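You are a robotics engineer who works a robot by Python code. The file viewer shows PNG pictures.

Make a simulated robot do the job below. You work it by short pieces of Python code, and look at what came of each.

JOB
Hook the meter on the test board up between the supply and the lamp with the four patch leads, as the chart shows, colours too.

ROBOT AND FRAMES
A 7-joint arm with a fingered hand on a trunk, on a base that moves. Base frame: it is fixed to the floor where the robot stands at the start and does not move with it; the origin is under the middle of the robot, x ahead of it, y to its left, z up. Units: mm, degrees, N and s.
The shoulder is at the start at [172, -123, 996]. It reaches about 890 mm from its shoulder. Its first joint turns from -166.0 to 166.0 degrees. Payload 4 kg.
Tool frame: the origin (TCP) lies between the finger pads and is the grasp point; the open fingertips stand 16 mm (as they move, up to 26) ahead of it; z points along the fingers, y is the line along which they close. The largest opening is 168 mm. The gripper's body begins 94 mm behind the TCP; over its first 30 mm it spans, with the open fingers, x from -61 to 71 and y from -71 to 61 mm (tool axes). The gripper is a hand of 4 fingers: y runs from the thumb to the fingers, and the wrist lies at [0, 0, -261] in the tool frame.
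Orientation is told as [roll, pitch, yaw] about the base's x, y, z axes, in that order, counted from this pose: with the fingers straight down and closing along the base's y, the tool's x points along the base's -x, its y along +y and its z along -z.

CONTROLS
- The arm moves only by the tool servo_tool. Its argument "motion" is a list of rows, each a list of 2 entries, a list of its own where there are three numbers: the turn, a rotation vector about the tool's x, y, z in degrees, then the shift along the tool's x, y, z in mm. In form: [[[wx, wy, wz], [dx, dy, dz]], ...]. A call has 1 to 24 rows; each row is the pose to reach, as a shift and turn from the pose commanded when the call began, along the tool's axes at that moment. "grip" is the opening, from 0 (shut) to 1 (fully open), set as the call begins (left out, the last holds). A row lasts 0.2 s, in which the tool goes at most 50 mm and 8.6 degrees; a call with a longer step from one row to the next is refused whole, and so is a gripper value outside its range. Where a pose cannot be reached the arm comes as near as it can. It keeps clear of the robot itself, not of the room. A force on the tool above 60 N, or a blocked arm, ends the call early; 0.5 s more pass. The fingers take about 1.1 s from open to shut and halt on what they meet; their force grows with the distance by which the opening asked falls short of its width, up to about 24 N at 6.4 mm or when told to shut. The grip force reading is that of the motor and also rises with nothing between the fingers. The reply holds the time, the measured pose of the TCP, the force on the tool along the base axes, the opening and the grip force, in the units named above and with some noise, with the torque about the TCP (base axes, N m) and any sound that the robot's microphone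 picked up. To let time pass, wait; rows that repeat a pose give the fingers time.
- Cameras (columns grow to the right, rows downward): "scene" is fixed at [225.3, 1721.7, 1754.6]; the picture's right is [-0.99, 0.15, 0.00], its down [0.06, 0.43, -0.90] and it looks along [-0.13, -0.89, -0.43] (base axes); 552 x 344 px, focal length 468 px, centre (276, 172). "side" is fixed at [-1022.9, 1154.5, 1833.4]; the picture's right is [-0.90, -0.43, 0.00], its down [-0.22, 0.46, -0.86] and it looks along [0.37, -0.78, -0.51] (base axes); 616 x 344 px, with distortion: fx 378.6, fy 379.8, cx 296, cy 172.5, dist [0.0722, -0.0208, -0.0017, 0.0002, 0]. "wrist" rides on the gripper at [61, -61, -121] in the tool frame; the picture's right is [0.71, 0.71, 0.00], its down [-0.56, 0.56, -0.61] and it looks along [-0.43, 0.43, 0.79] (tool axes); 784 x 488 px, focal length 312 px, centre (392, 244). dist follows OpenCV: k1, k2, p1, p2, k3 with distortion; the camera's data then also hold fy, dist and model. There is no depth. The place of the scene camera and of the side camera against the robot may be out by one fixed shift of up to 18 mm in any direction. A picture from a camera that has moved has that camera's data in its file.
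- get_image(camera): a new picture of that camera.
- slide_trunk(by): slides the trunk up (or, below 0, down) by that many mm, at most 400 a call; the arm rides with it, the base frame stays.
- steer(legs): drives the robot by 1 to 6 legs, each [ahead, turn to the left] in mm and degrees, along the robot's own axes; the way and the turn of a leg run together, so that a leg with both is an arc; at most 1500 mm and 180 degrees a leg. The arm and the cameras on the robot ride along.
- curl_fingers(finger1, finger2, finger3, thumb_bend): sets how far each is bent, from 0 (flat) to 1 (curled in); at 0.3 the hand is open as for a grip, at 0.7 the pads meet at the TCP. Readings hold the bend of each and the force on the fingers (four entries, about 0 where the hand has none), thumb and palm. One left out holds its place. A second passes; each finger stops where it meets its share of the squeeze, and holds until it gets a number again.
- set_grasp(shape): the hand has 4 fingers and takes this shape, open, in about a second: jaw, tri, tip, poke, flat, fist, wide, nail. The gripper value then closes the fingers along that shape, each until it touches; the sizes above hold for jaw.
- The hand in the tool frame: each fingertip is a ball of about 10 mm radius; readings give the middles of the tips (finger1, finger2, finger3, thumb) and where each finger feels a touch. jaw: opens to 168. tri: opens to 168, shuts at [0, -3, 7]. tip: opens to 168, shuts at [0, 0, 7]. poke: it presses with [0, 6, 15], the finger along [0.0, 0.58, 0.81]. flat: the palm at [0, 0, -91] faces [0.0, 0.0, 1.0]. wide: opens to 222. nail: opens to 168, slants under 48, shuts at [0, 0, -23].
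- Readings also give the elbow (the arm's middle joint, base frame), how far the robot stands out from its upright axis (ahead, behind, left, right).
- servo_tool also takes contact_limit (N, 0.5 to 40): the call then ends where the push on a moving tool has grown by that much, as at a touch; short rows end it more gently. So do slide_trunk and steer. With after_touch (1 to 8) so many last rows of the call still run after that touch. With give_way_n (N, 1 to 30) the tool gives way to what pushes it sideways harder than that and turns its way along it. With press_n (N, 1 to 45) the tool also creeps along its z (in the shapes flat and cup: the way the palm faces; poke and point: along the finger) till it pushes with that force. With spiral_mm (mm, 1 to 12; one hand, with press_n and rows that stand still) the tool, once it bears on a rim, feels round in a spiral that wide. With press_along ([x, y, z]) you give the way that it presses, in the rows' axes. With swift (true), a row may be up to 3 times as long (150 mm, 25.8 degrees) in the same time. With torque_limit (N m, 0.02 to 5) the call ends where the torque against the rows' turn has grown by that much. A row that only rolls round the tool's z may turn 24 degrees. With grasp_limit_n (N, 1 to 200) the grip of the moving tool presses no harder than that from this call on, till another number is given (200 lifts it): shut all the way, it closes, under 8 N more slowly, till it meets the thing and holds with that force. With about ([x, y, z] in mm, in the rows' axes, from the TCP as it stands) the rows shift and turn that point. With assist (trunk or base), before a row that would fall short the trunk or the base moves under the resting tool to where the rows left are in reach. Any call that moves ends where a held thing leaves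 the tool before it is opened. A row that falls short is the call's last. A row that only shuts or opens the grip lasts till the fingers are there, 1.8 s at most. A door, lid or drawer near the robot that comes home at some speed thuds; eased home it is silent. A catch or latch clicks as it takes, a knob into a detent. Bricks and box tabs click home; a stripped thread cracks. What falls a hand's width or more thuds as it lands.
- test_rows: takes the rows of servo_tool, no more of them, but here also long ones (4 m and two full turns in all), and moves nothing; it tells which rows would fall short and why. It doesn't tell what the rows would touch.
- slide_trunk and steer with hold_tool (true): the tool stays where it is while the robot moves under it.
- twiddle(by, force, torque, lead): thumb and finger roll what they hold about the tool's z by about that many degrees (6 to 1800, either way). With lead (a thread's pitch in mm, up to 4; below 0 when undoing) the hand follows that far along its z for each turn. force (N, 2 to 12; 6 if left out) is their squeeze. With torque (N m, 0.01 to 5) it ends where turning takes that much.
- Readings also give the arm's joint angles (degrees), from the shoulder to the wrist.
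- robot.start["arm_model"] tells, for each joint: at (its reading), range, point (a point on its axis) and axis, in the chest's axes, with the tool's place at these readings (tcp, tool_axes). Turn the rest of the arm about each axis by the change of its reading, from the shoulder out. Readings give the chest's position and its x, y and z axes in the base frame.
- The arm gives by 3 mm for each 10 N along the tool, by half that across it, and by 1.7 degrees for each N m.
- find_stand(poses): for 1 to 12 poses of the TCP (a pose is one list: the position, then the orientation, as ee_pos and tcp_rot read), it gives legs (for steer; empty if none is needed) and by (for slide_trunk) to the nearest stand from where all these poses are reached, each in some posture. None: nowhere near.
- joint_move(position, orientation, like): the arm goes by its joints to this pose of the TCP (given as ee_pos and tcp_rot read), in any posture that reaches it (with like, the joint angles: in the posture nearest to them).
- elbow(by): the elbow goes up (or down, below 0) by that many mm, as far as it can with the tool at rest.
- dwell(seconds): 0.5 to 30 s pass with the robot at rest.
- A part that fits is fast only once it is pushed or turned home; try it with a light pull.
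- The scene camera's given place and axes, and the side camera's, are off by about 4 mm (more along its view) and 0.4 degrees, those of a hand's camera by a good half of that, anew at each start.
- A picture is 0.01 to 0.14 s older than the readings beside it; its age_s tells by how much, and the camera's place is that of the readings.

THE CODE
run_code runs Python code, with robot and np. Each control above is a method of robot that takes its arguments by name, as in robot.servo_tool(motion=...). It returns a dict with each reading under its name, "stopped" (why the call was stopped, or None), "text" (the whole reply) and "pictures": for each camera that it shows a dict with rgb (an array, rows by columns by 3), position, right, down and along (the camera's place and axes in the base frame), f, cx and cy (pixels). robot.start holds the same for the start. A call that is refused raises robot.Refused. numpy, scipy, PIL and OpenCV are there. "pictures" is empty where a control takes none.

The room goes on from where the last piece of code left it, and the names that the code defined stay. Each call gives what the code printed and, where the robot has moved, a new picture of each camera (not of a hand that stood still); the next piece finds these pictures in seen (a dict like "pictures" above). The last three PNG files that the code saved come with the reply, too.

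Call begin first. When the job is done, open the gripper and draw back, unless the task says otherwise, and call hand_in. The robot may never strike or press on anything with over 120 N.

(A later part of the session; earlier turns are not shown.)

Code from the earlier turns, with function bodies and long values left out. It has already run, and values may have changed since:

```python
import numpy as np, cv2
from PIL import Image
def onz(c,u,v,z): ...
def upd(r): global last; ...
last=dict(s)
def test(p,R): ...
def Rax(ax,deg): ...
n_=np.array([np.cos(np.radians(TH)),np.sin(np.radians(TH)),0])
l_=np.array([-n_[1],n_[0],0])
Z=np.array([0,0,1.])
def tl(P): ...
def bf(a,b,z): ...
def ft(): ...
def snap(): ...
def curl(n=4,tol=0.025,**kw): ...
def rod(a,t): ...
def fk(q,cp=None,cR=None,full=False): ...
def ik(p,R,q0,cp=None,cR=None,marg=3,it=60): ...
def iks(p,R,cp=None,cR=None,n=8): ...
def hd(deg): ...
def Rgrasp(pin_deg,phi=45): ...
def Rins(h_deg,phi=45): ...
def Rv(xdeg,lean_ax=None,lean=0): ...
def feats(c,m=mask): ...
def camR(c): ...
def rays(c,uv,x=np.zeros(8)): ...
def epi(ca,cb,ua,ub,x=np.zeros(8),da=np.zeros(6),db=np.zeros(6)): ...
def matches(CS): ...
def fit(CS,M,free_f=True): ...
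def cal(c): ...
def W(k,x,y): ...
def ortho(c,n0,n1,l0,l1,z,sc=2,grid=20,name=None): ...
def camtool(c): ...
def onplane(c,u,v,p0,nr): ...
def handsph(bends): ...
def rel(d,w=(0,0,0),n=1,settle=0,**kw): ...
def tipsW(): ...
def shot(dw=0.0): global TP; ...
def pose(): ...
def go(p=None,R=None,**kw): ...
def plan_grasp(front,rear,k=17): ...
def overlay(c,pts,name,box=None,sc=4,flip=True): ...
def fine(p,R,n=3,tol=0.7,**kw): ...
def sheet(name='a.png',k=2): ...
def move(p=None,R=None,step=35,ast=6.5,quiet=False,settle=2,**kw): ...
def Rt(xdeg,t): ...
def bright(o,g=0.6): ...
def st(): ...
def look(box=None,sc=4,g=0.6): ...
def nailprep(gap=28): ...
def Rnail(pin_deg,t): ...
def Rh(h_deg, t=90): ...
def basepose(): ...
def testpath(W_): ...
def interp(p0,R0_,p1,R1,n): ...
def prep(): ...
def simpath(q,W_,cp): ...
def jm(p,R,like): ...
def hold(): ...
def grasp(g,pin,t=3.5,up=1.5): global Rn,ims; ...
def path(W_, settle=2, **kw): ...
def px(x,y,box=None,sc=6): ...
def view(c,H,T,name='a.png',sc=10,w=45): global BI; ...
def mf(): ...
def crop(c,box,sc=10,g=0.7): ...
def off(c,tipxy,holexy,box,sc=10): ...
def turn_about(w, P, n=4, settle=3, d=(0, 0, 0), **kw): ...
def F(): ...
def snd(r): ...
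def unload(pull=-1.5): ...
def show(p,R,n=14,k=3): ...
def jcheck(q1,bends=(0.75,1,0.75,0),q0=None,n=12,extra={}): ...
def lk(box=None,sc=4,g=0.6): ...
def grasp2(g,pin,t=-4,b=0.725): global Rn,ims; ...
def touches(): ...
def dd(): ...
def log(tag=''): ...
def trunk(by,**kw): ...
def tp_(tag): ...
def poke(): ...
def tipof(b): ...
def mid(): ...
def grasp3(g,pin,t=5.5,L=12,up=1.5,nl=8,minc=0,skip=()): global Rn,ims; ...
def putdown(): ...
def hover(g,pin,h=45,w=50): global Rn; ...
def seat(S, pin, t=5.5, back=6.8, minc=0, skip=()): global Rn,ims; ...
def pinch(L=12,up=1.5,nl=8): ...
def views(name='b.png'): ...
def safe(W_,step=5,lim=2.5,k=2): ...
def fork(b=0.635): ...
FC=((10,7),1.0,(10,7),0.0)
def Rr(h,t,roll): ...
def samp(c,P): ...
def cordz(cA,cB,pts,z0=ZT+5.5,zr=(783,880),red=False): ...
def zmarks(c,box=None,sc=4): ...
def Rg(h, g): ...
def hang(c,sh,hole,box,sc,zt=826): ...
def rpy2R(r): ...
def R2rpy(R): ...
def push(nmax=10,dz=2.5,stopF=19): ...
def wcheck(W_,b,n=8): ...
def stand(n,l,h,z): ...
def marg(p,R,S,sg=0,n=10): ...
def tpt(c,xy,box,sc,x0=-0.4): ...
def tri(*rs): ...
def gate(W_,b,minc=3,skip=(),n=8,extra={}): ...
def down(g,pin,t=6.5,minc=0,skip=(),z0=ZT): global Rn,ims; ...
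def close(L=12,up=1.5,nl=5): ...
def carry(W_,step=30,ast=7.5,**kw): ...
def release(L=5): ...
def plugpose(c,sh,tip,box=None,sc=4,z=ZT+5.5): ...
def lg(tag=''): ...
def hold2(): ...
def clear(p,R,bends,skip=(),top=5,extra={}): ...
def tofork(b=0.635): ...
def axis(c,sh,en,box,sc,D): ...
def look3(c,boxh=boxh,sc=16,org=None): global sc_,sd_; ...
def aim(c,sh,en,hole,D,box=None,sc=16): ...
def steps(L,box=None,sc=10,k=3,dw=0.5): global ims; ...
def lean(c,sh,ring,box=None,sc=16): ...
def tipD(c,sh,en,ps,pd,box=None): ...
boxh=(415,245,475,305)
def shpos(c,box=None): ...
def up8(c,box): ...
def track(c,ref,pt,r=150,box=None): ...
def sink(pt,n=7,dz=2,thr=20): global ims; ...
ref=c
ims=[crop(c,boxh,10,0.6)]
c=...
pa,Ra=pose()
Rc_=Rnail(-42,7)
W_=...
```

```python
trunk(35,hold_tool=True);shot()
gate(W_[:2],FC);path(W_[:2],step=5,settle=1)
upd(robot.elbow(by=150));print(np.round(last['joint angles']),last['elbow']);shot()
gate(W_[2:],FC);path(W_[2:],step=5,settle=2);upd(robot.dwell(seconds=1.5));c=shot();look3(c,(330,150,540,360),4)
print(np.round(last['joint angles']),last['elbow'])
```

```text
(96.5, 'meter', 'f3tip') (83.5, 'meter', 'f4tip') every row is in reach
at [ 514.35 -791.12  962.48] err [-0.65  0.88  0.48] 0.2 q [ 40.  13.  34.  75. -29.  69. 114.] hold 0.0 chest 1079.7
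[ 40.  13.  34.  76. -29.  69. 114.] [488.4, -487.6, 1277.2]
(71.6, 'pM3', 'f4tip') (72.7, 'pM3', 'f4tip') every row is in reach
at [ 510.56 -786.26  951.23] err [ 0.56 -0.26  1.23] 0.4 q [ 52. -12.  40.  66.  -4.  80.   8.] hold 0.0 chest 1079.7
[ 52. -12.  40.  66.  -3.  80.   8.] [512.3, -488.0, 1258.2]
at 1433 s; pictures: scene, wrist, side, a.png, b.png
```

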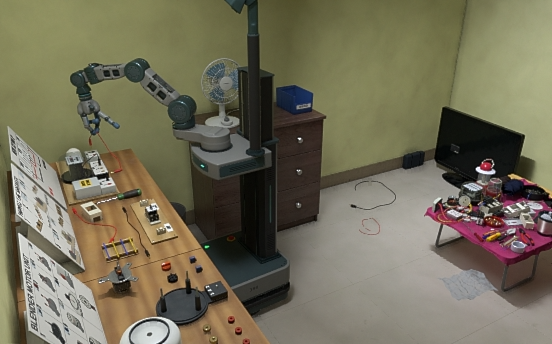

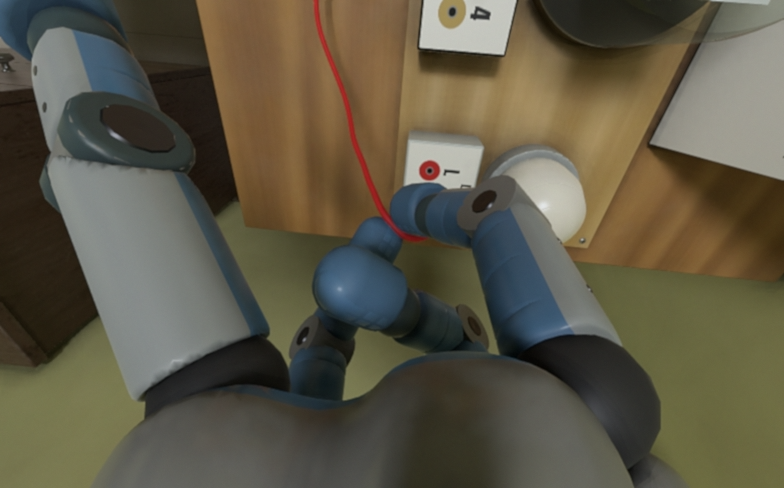

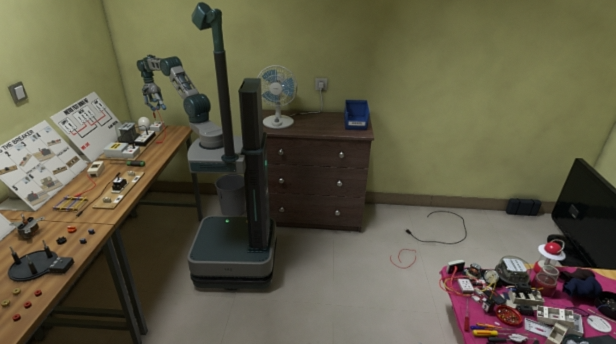

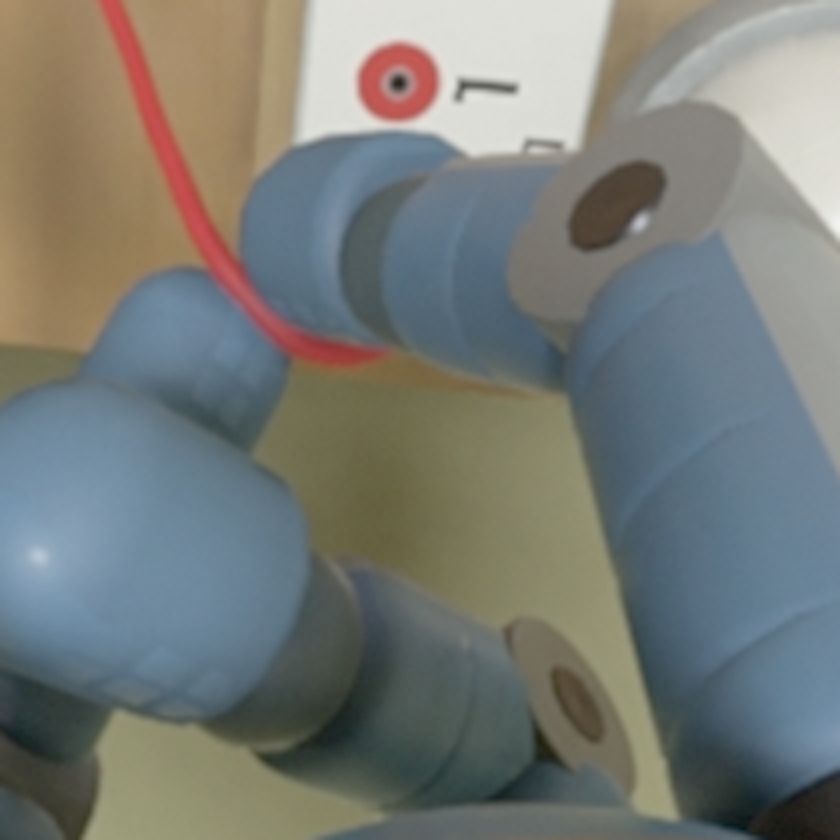

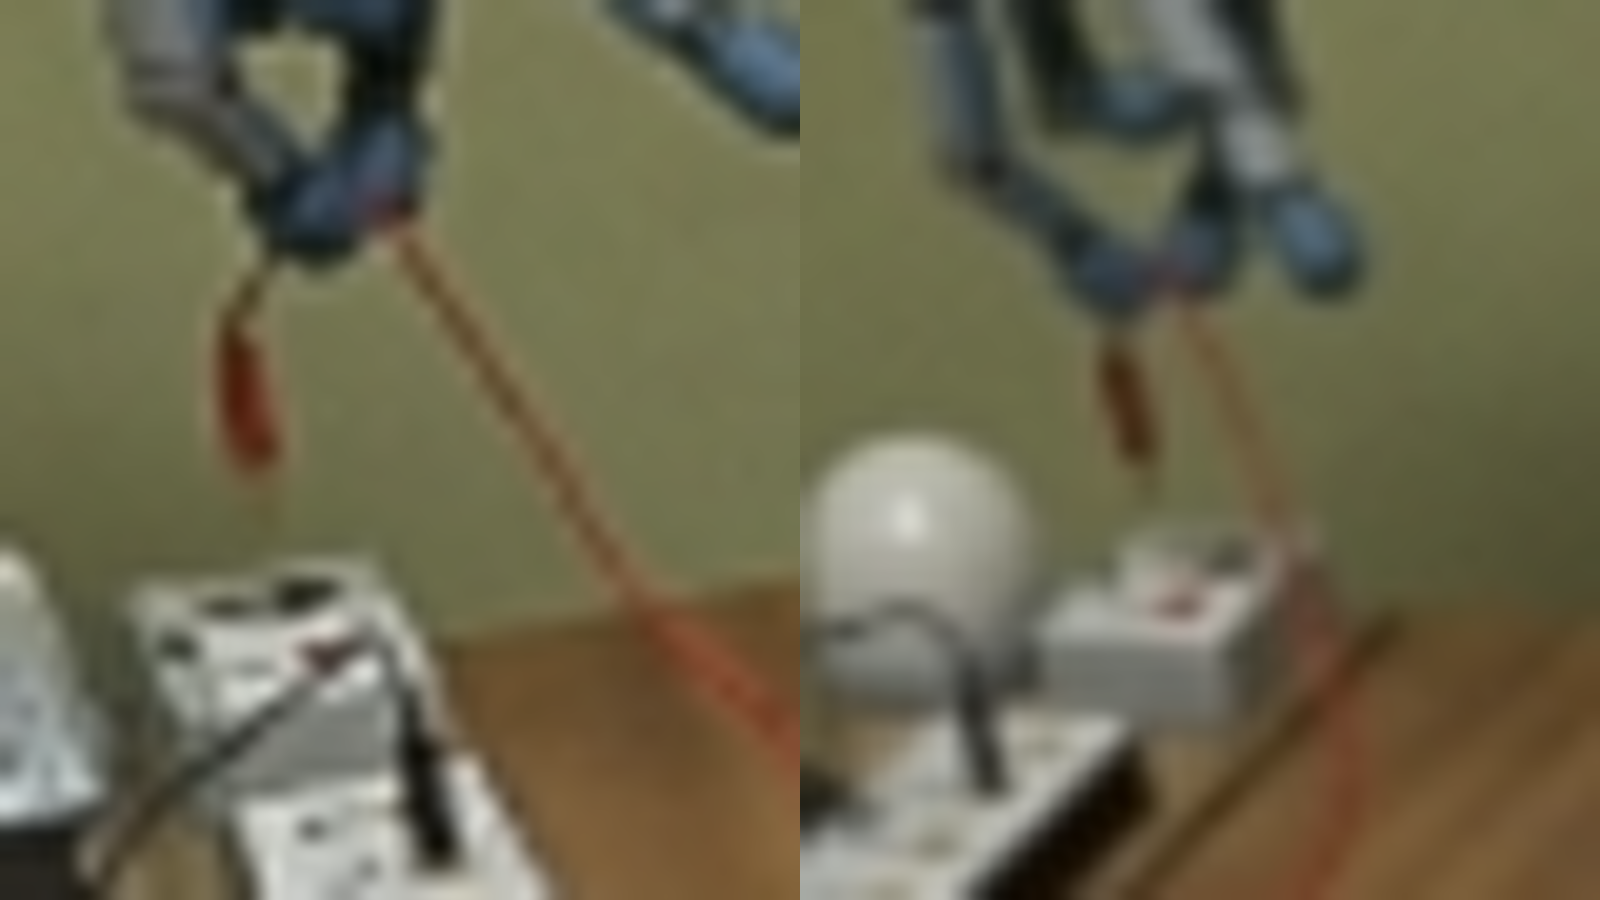

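```python
e_=hd(136);T0=bf(553,-822,823.4)
shot();pa,Ra=pose()
W0=[(T0+35*e_+112*Z,Rc_)];gate(W0,FC);path(W0,step=4);upd(robot.dwell(seconds=1))
trunk(-11);shot()
W_=[(T0+44*e_+96*Z,Rc_),(T0+56*e_+88*Z,Rc_),(T0+79*e_+66*Z,Rc_),(T0+95*e_+36*Z,Rc_),(T0+101*e_+10*Z,Rc_)]
gate(W_,FC);ims=[]
for w in W_:
    c=path([w],step=4,settle=1);ims.append(crop(c,(340,150,560,370),2.7,0.6))
sheet('c.png',3);look3(c,(340,170,540,370),5)
```

```text
(88.6, 'lamp', 'f1tip') every row is in reach
at [ 528.4  -798.02  933.21] err [ 0.58 -0.34 -2.19] 0.2 q [ 50. -10.  47.  58.  -4.  82.   8.] hold 0.0 chest 1079.7
(76.3, 'meter', 'f1dist1.0') (67.3, 'meter', 'f1dist1.0') (52.4, 'lampT', 'f1tip') (35.9, 'lampT', 'f1tip') (21.9, 'metT', 'f1dist0.4') every row is in reach
at [ 521.86 -793.37  918.93] err [ 0.51 -1.94 -0.47] 0.2 q [ 52. -13.  45.  62.  -3.  80.   9.] hold 0.0 chest 1071.1
at [ 512.37 -781.84  912.43] err [-0.35  1.26  1.03] 0.6 q [ 54. -16.  42.  70.  -1.  75.   8.] hold 0.0 chest 1071.1
at [ 497.56 -767.43  888.75] err [ 1.38 -0.31 -0.65] 0.3 q [ 55. -17.  39.  79.  -2.  69.   9.] hold 0.0 chest 1071.1
at [ 484.62 -755.28  859.79] err [-0.04  0.73  0.39] 0.3 q [ 56. -19.  38.  87.  -2.  62.   9.] hold 0.0 chest 1071.1
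at [ 479.72 -751.13  831.87] err [-0.63  0.71 -1.53] 0.4 q [ 56. -19.  40.  90.  -2.  57.   9.] hold 0.1 chest 1071.1
at 1446 s; pictures: scene, wrist, side, c.png, a.png, b.png
```

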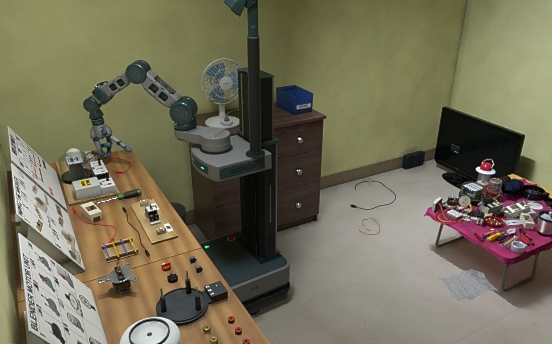

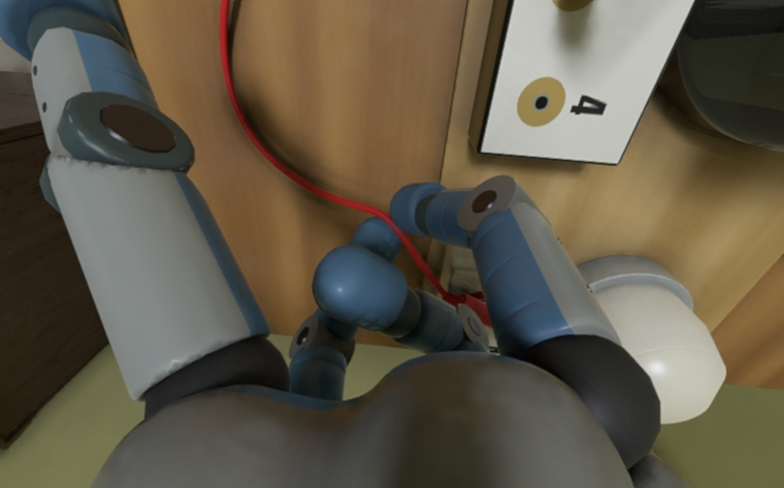

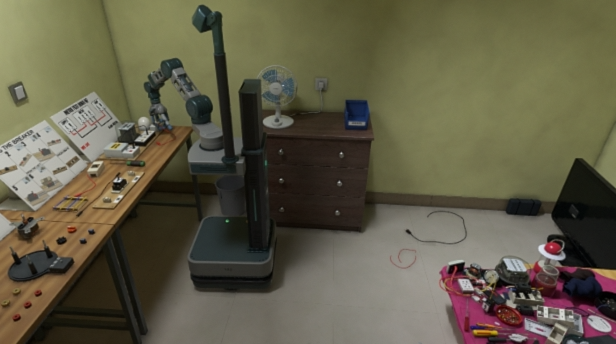

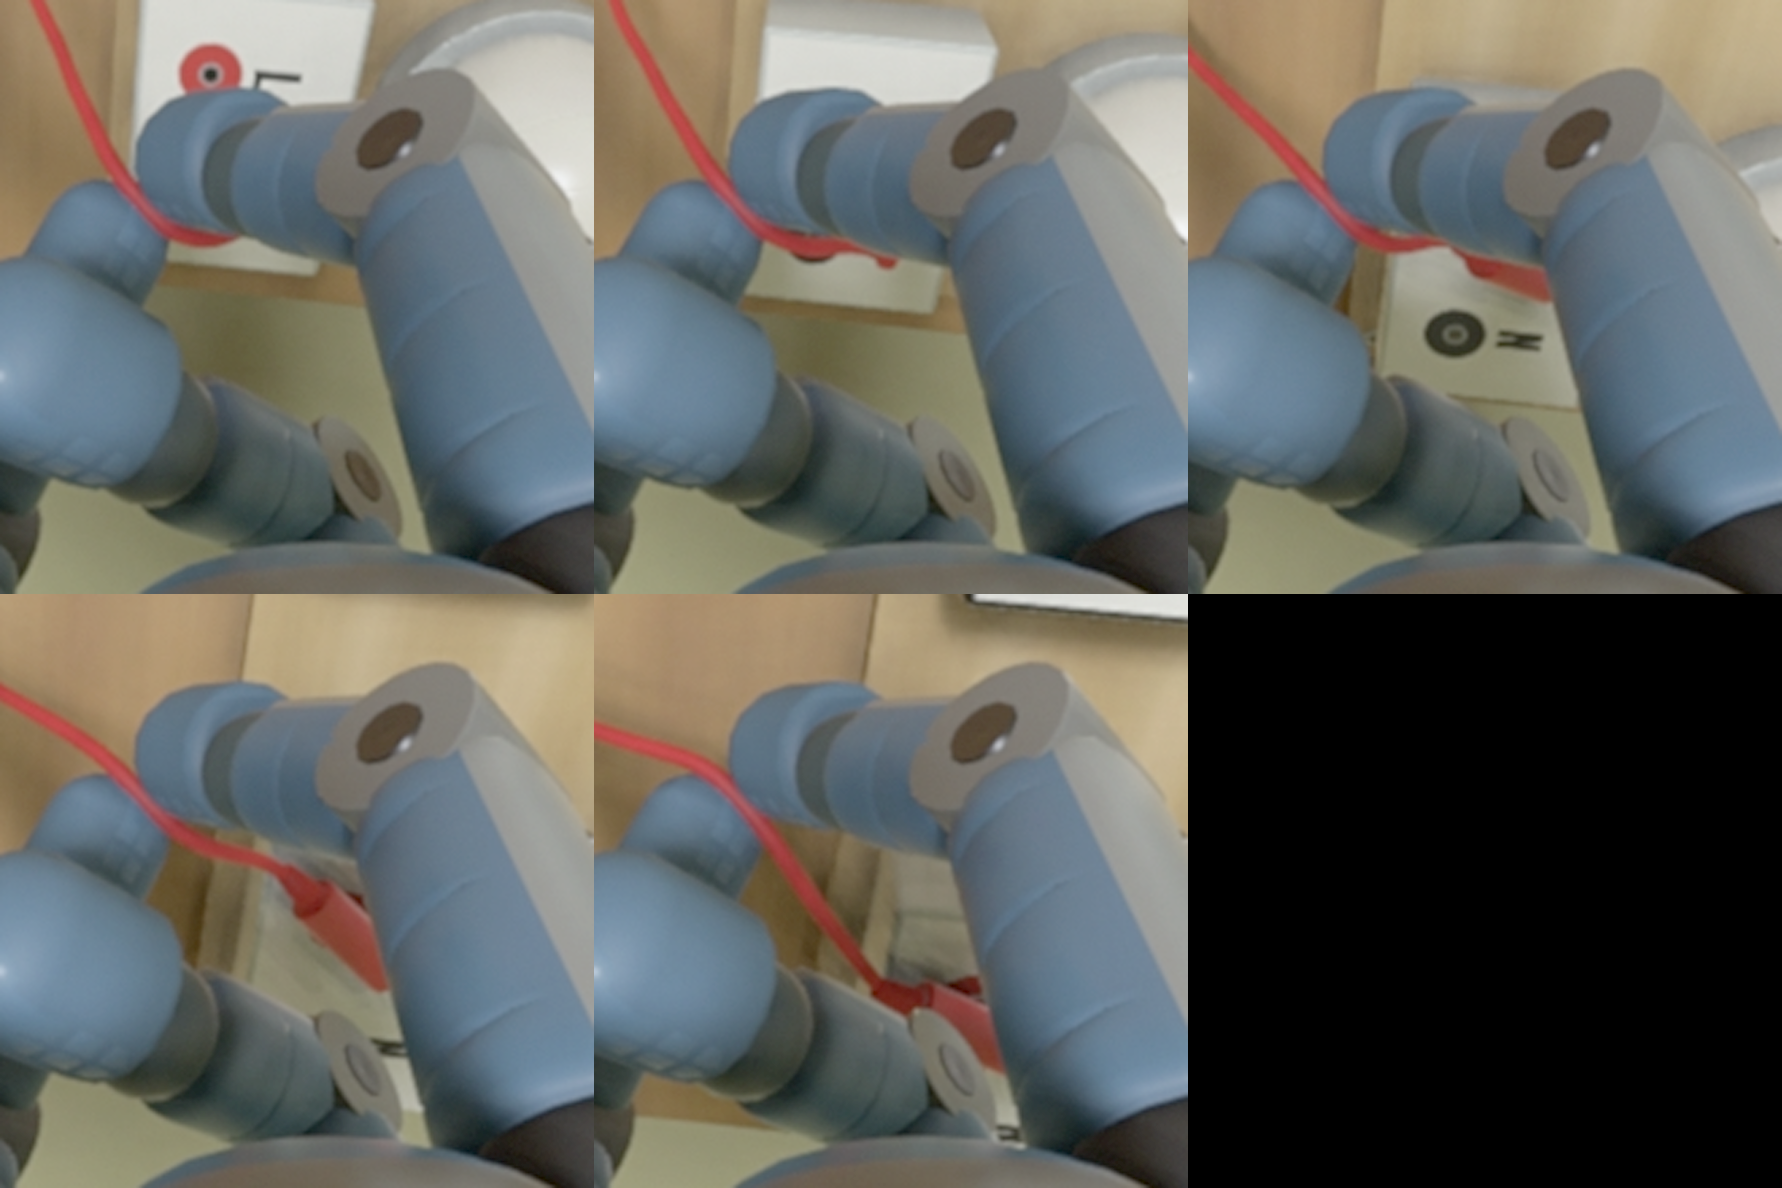

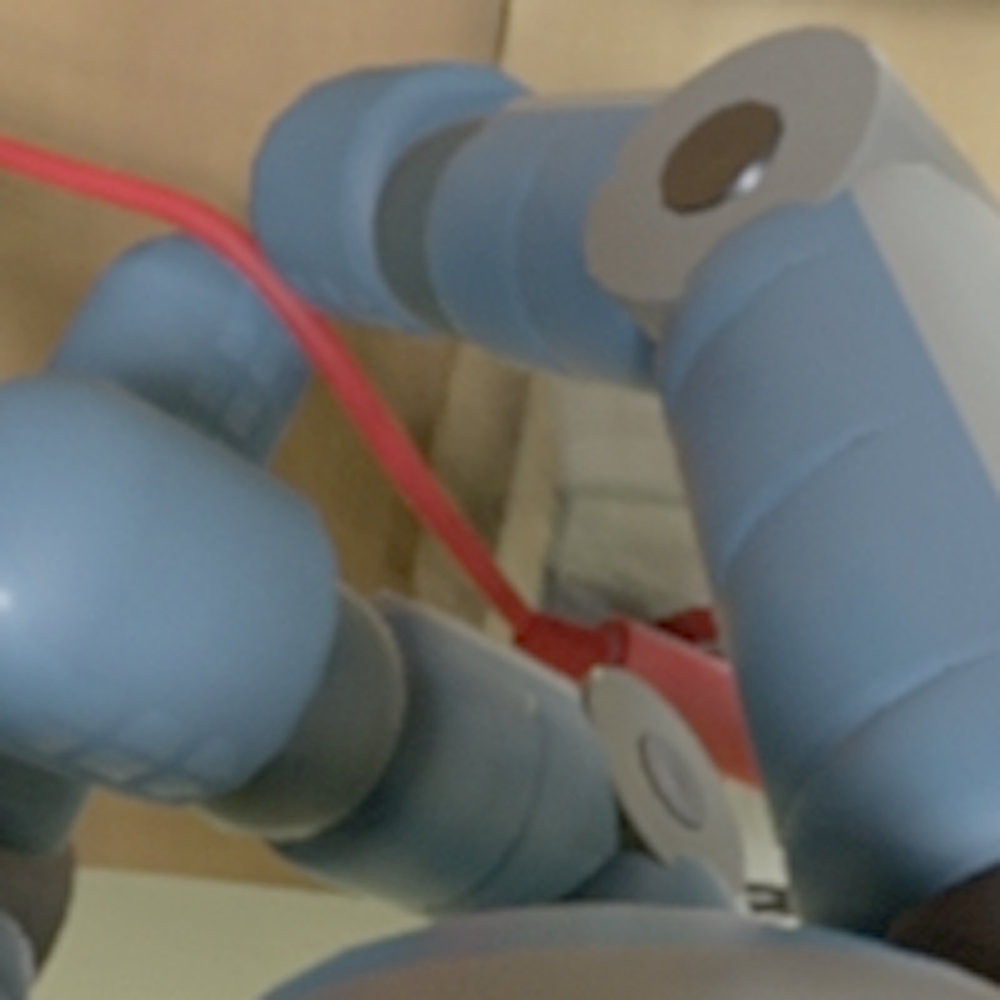

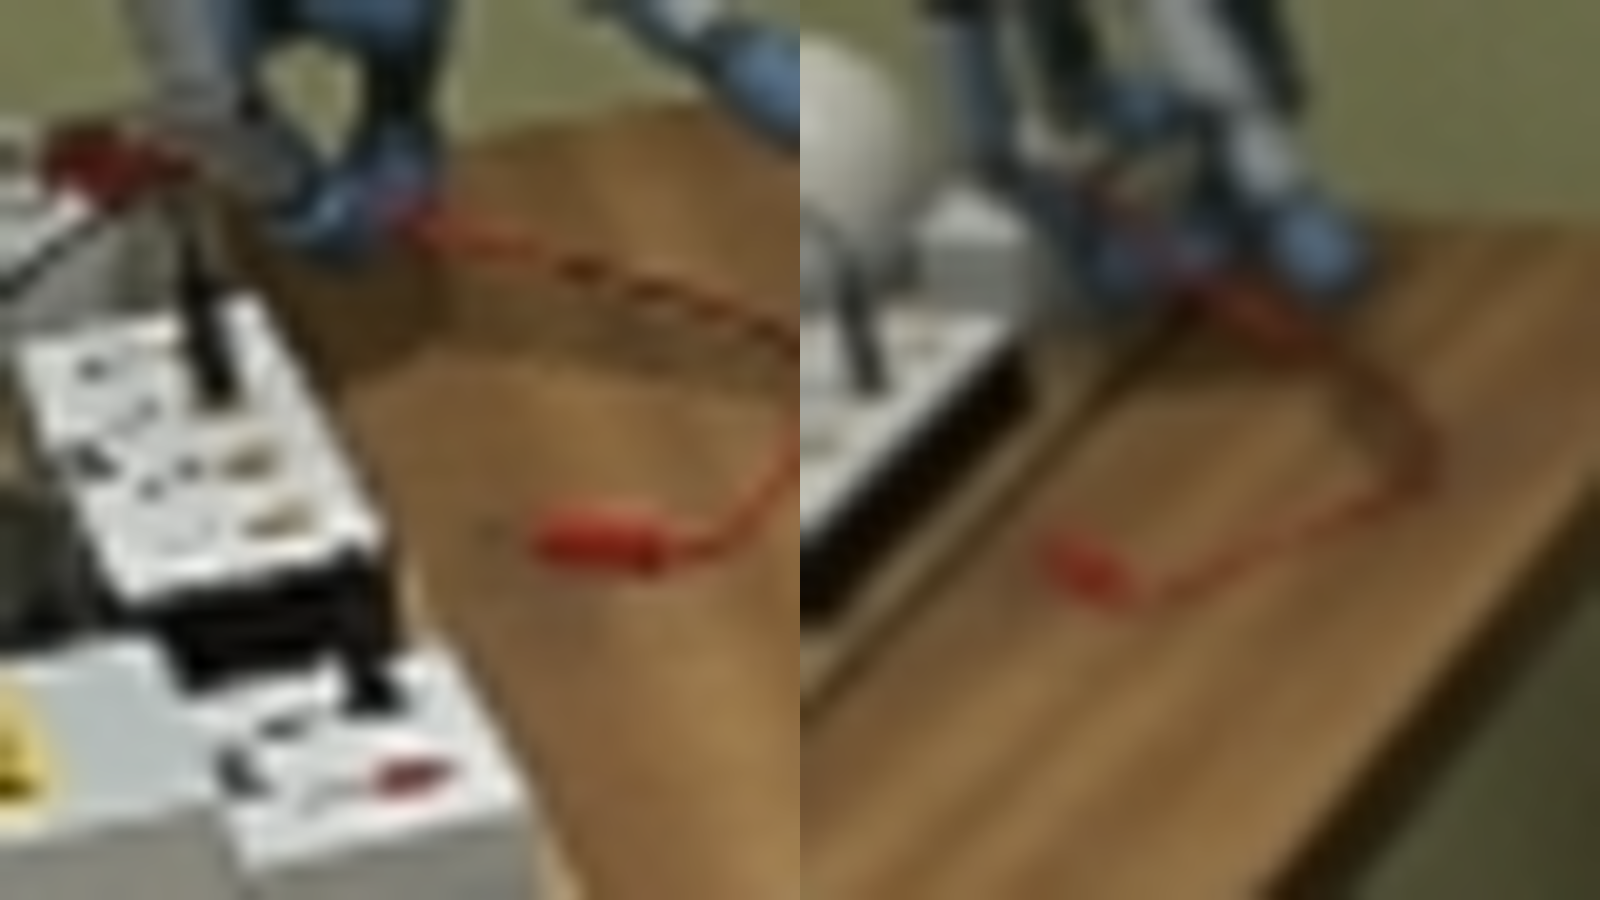

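```python
bx=(340,170,540,370);cc=cal(c)
for nm_,xy,z in(('relief end',(525,630),828.9),('shoulder',(615,660),828.9),('body',(745,725),828.9),('corner',(565,493),823.4)):
    print(nm_,tl(onz(cc,*px(*xy,bx,5),z)).round(1))
o=ortho(c,480,570,-850,-750,828.9,10,10,None);Image.fromarray(bright(o,0.6)).save('a.png')
```

```text
relief end [ 509.1 -792.4  828.9]
shoulder [ 519.8 -795.7  828.9]
body [ 536.1 -803.9  828.9]
corner [ 511.7 -776.9  823.4]
at 1446 s; pictures: a.png
```

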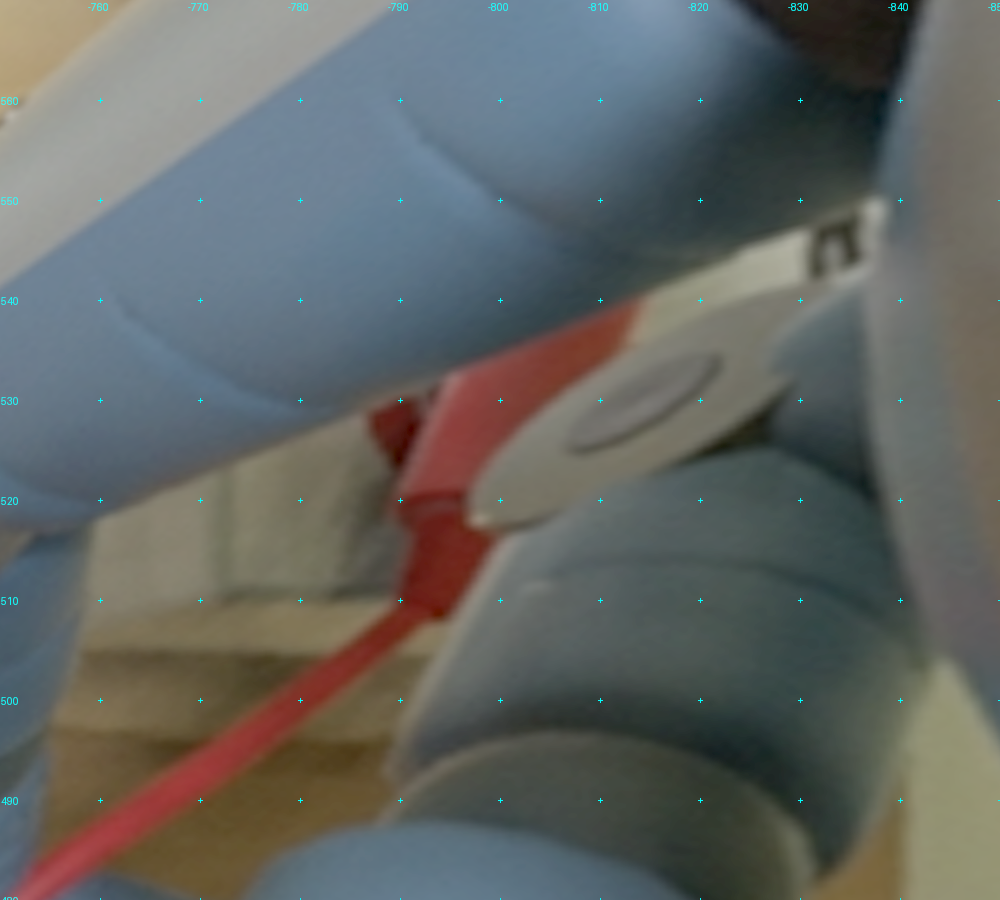

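```python
shot();W_=[(bf(479,-730,833),Rc_)];gate(W_,FC);c=path(W_,step=3)
o=ortho(c,470,560,-830,-730,828.9,10,10,None);Image.fromarray(bright(o,0.6)).save('a.png');Image.fromarray(crop(c,(400,240,540,380),7,0.55)).save('b.png')
```

```text
(15.6, 'metT', 'f1dist0.2') every row is in reach
at [ 478.72 -732.56  835.28] err [-0.28 -2.56  2.28] 0.4 q [ 57. -23.  38.  93.  -2.  56.  12.] hold 0.0 chest 1069.2
at 1448 s; pictures: scene, wrist, side, a.png, b.png
```

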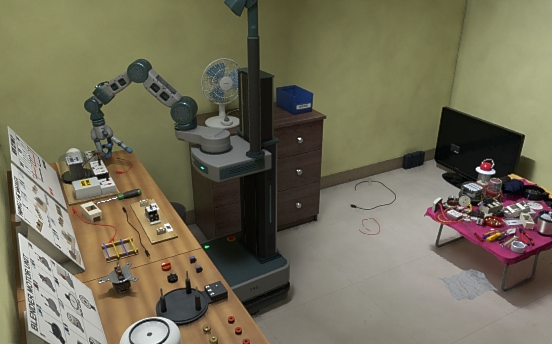

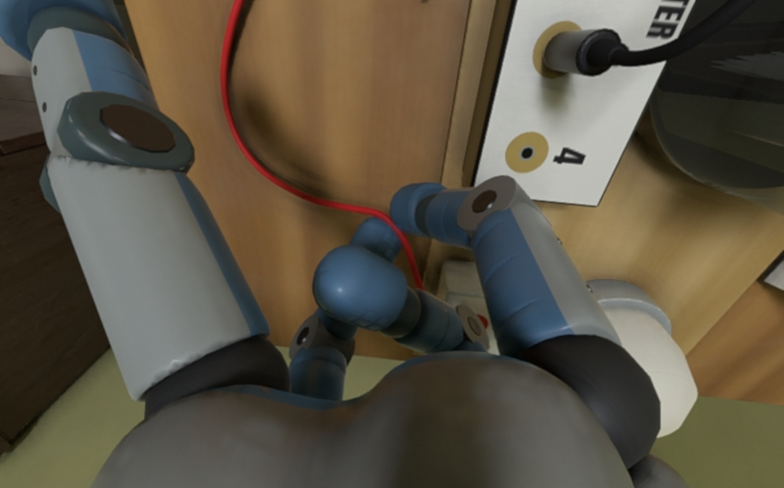

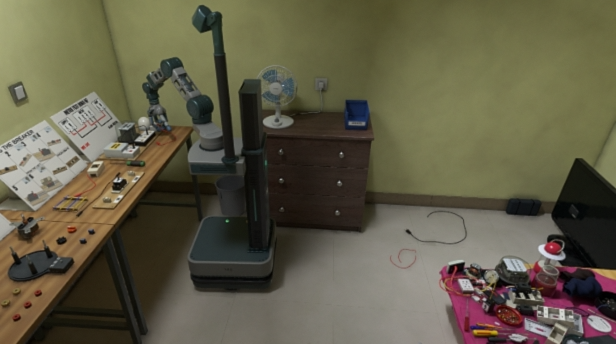

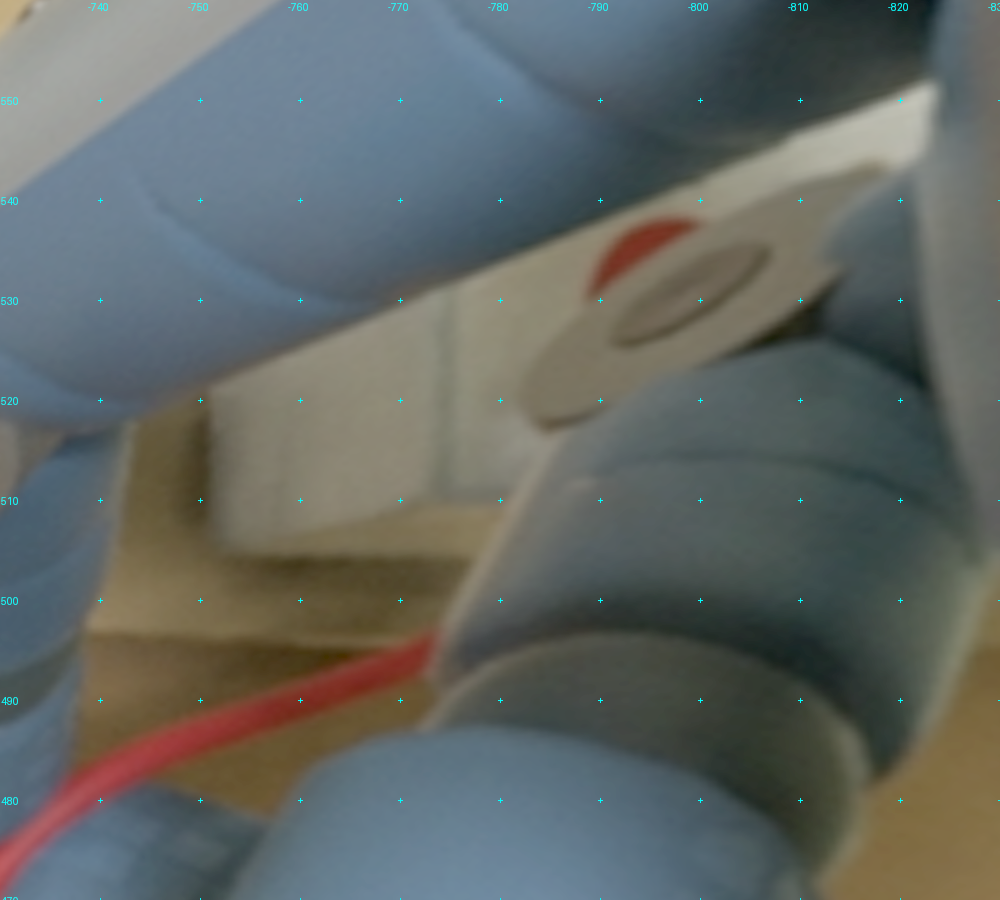

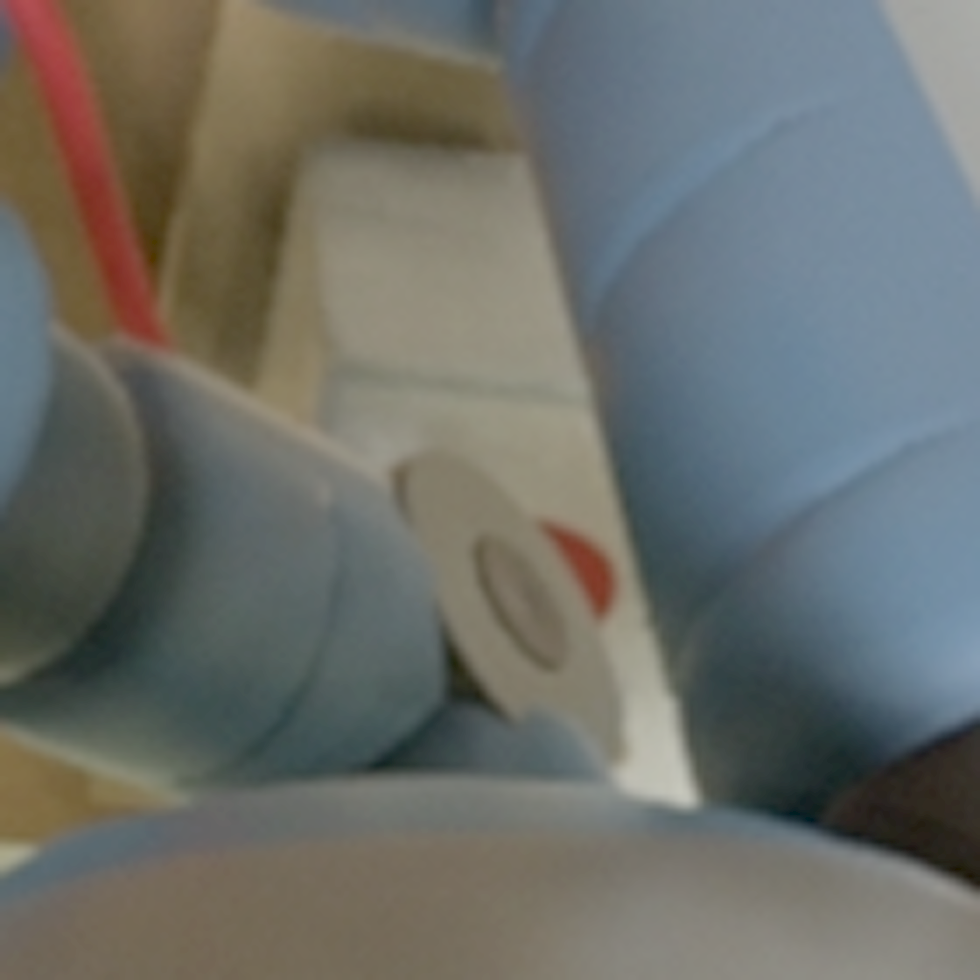

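```python
shot();pa,Ra=pose();R2=Rnail(-75,7);W_=[(pa,R2)];gate(W_,FC);c=path(W_,step=3)
o=ortho(c,470,560,-840,-740,828.9,10,10,None);Image.fromarray(bright(o,0.6)).save('a.png');Image.fromarray(crop(c,(380,220,520,360),7,0.55)).save('b.png')
```

```text
(15.5, 'metT', 'f1dist0.2') every row is in reach
at [ 477.79 -730.88  834.87] err [-0.93  1.68 -0.41] 0.3 q [ 53. -15.  36.  96.  -7.  53.  44.] hold 0.0 chest 1069.2
at 1450 s; pictures: scene, wrist, side, a.png, b.png
```

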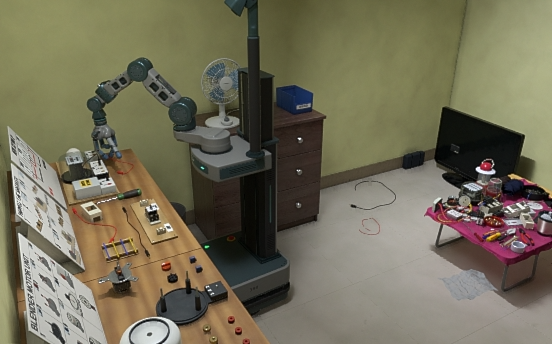

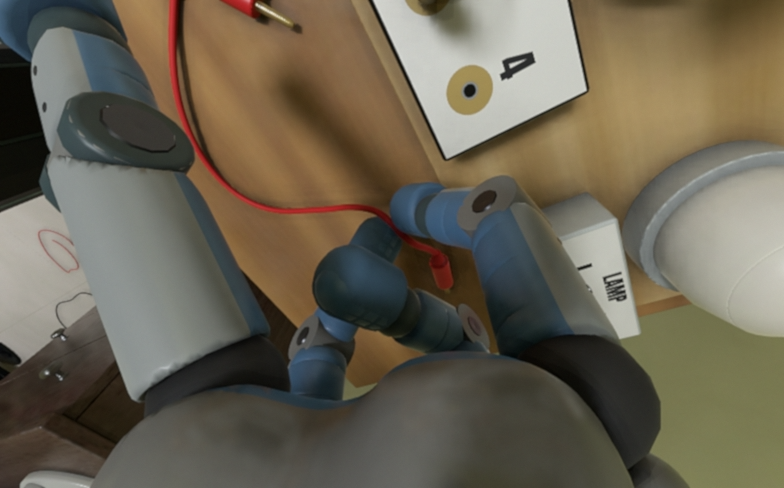

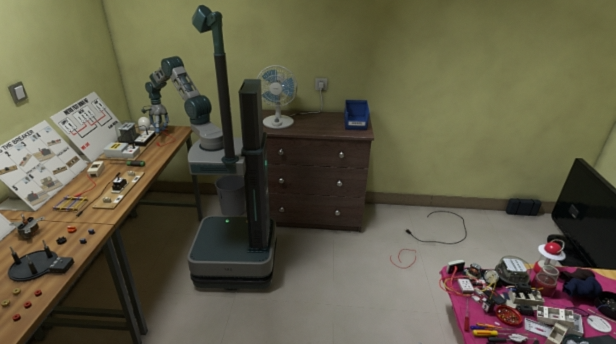

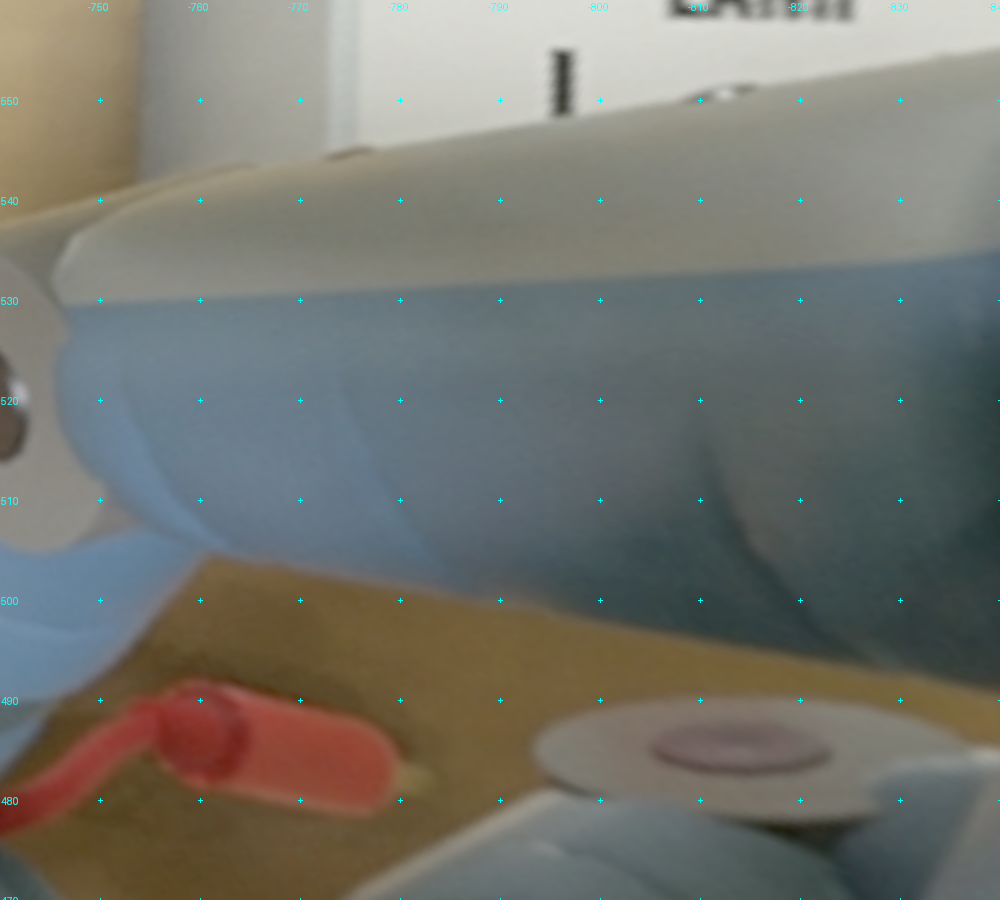

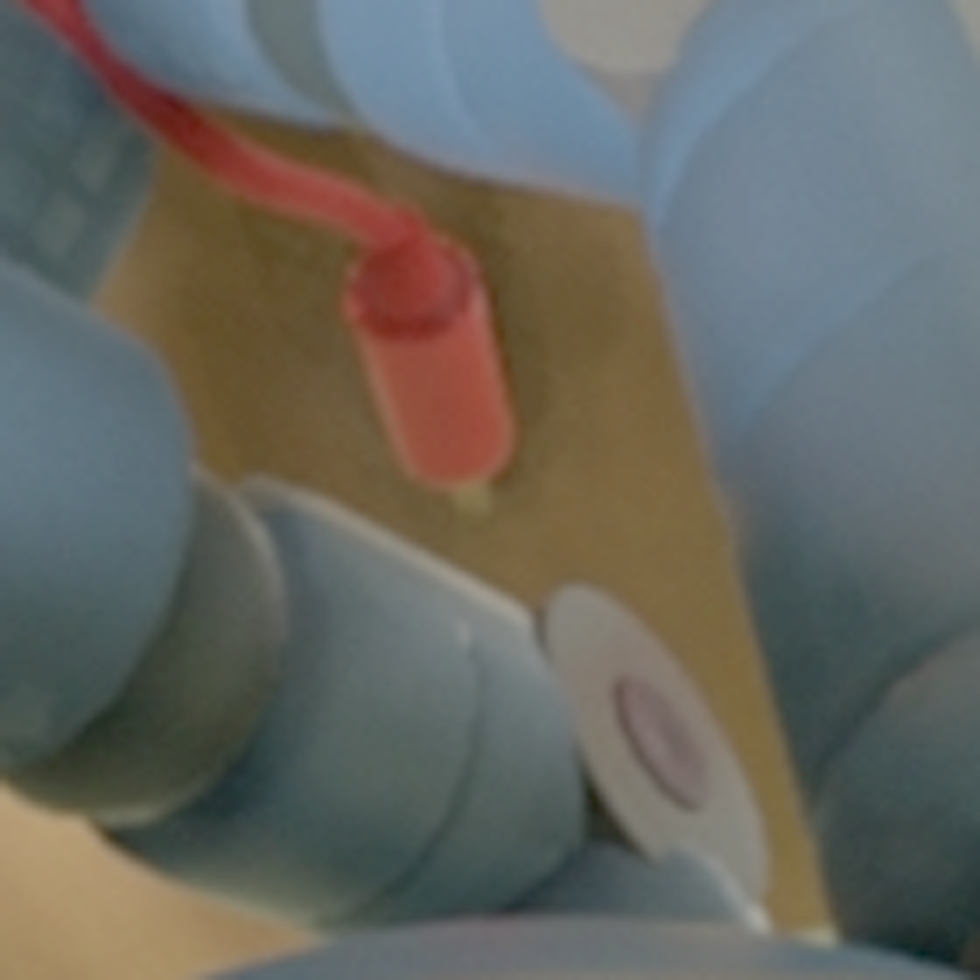

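```python
shot();pa,Ra=pose()
Rc_=Rnail(-5,7);e_=hd(175);T0=bf(563,-820,823.4)
W_=[(pa+60*Z-20*l_-10*n_,Ra),(bf(470,-775,940),Rnail(-40,7)),(T0+35*e_+122*Z,Rc_)]
gate(W_,FC);c=path(W_,step=5);upd(robot.dwell(seconds=2));c=shot();look3(c,(330,150,540,360),4)
gate([(T0+35*e_+100*Z,Rc_),(T0+112*e_+8*Z,Rc_)],FC)
```

```text
(22.0, 'metT', 'f1dist0.2') (72.3, 'lampT', 'f1tip') (97.3, 'lamp', 'f1tip') every row is in reach
at [ 529.64 -817.66  944.57] err [ 1.5  -0.71 -0.83] 0.2 q [ 65. -27.  61.  28. -25.  98.  -5.] hold 0.0 chest 1065.6
(81.3, 'lamp', 'f1tip') (33.8, 'lampT', 'f2dist1.0') every row is in reach
at 1462 s; pictures: scene, wrist, side, a.png, b.png
```

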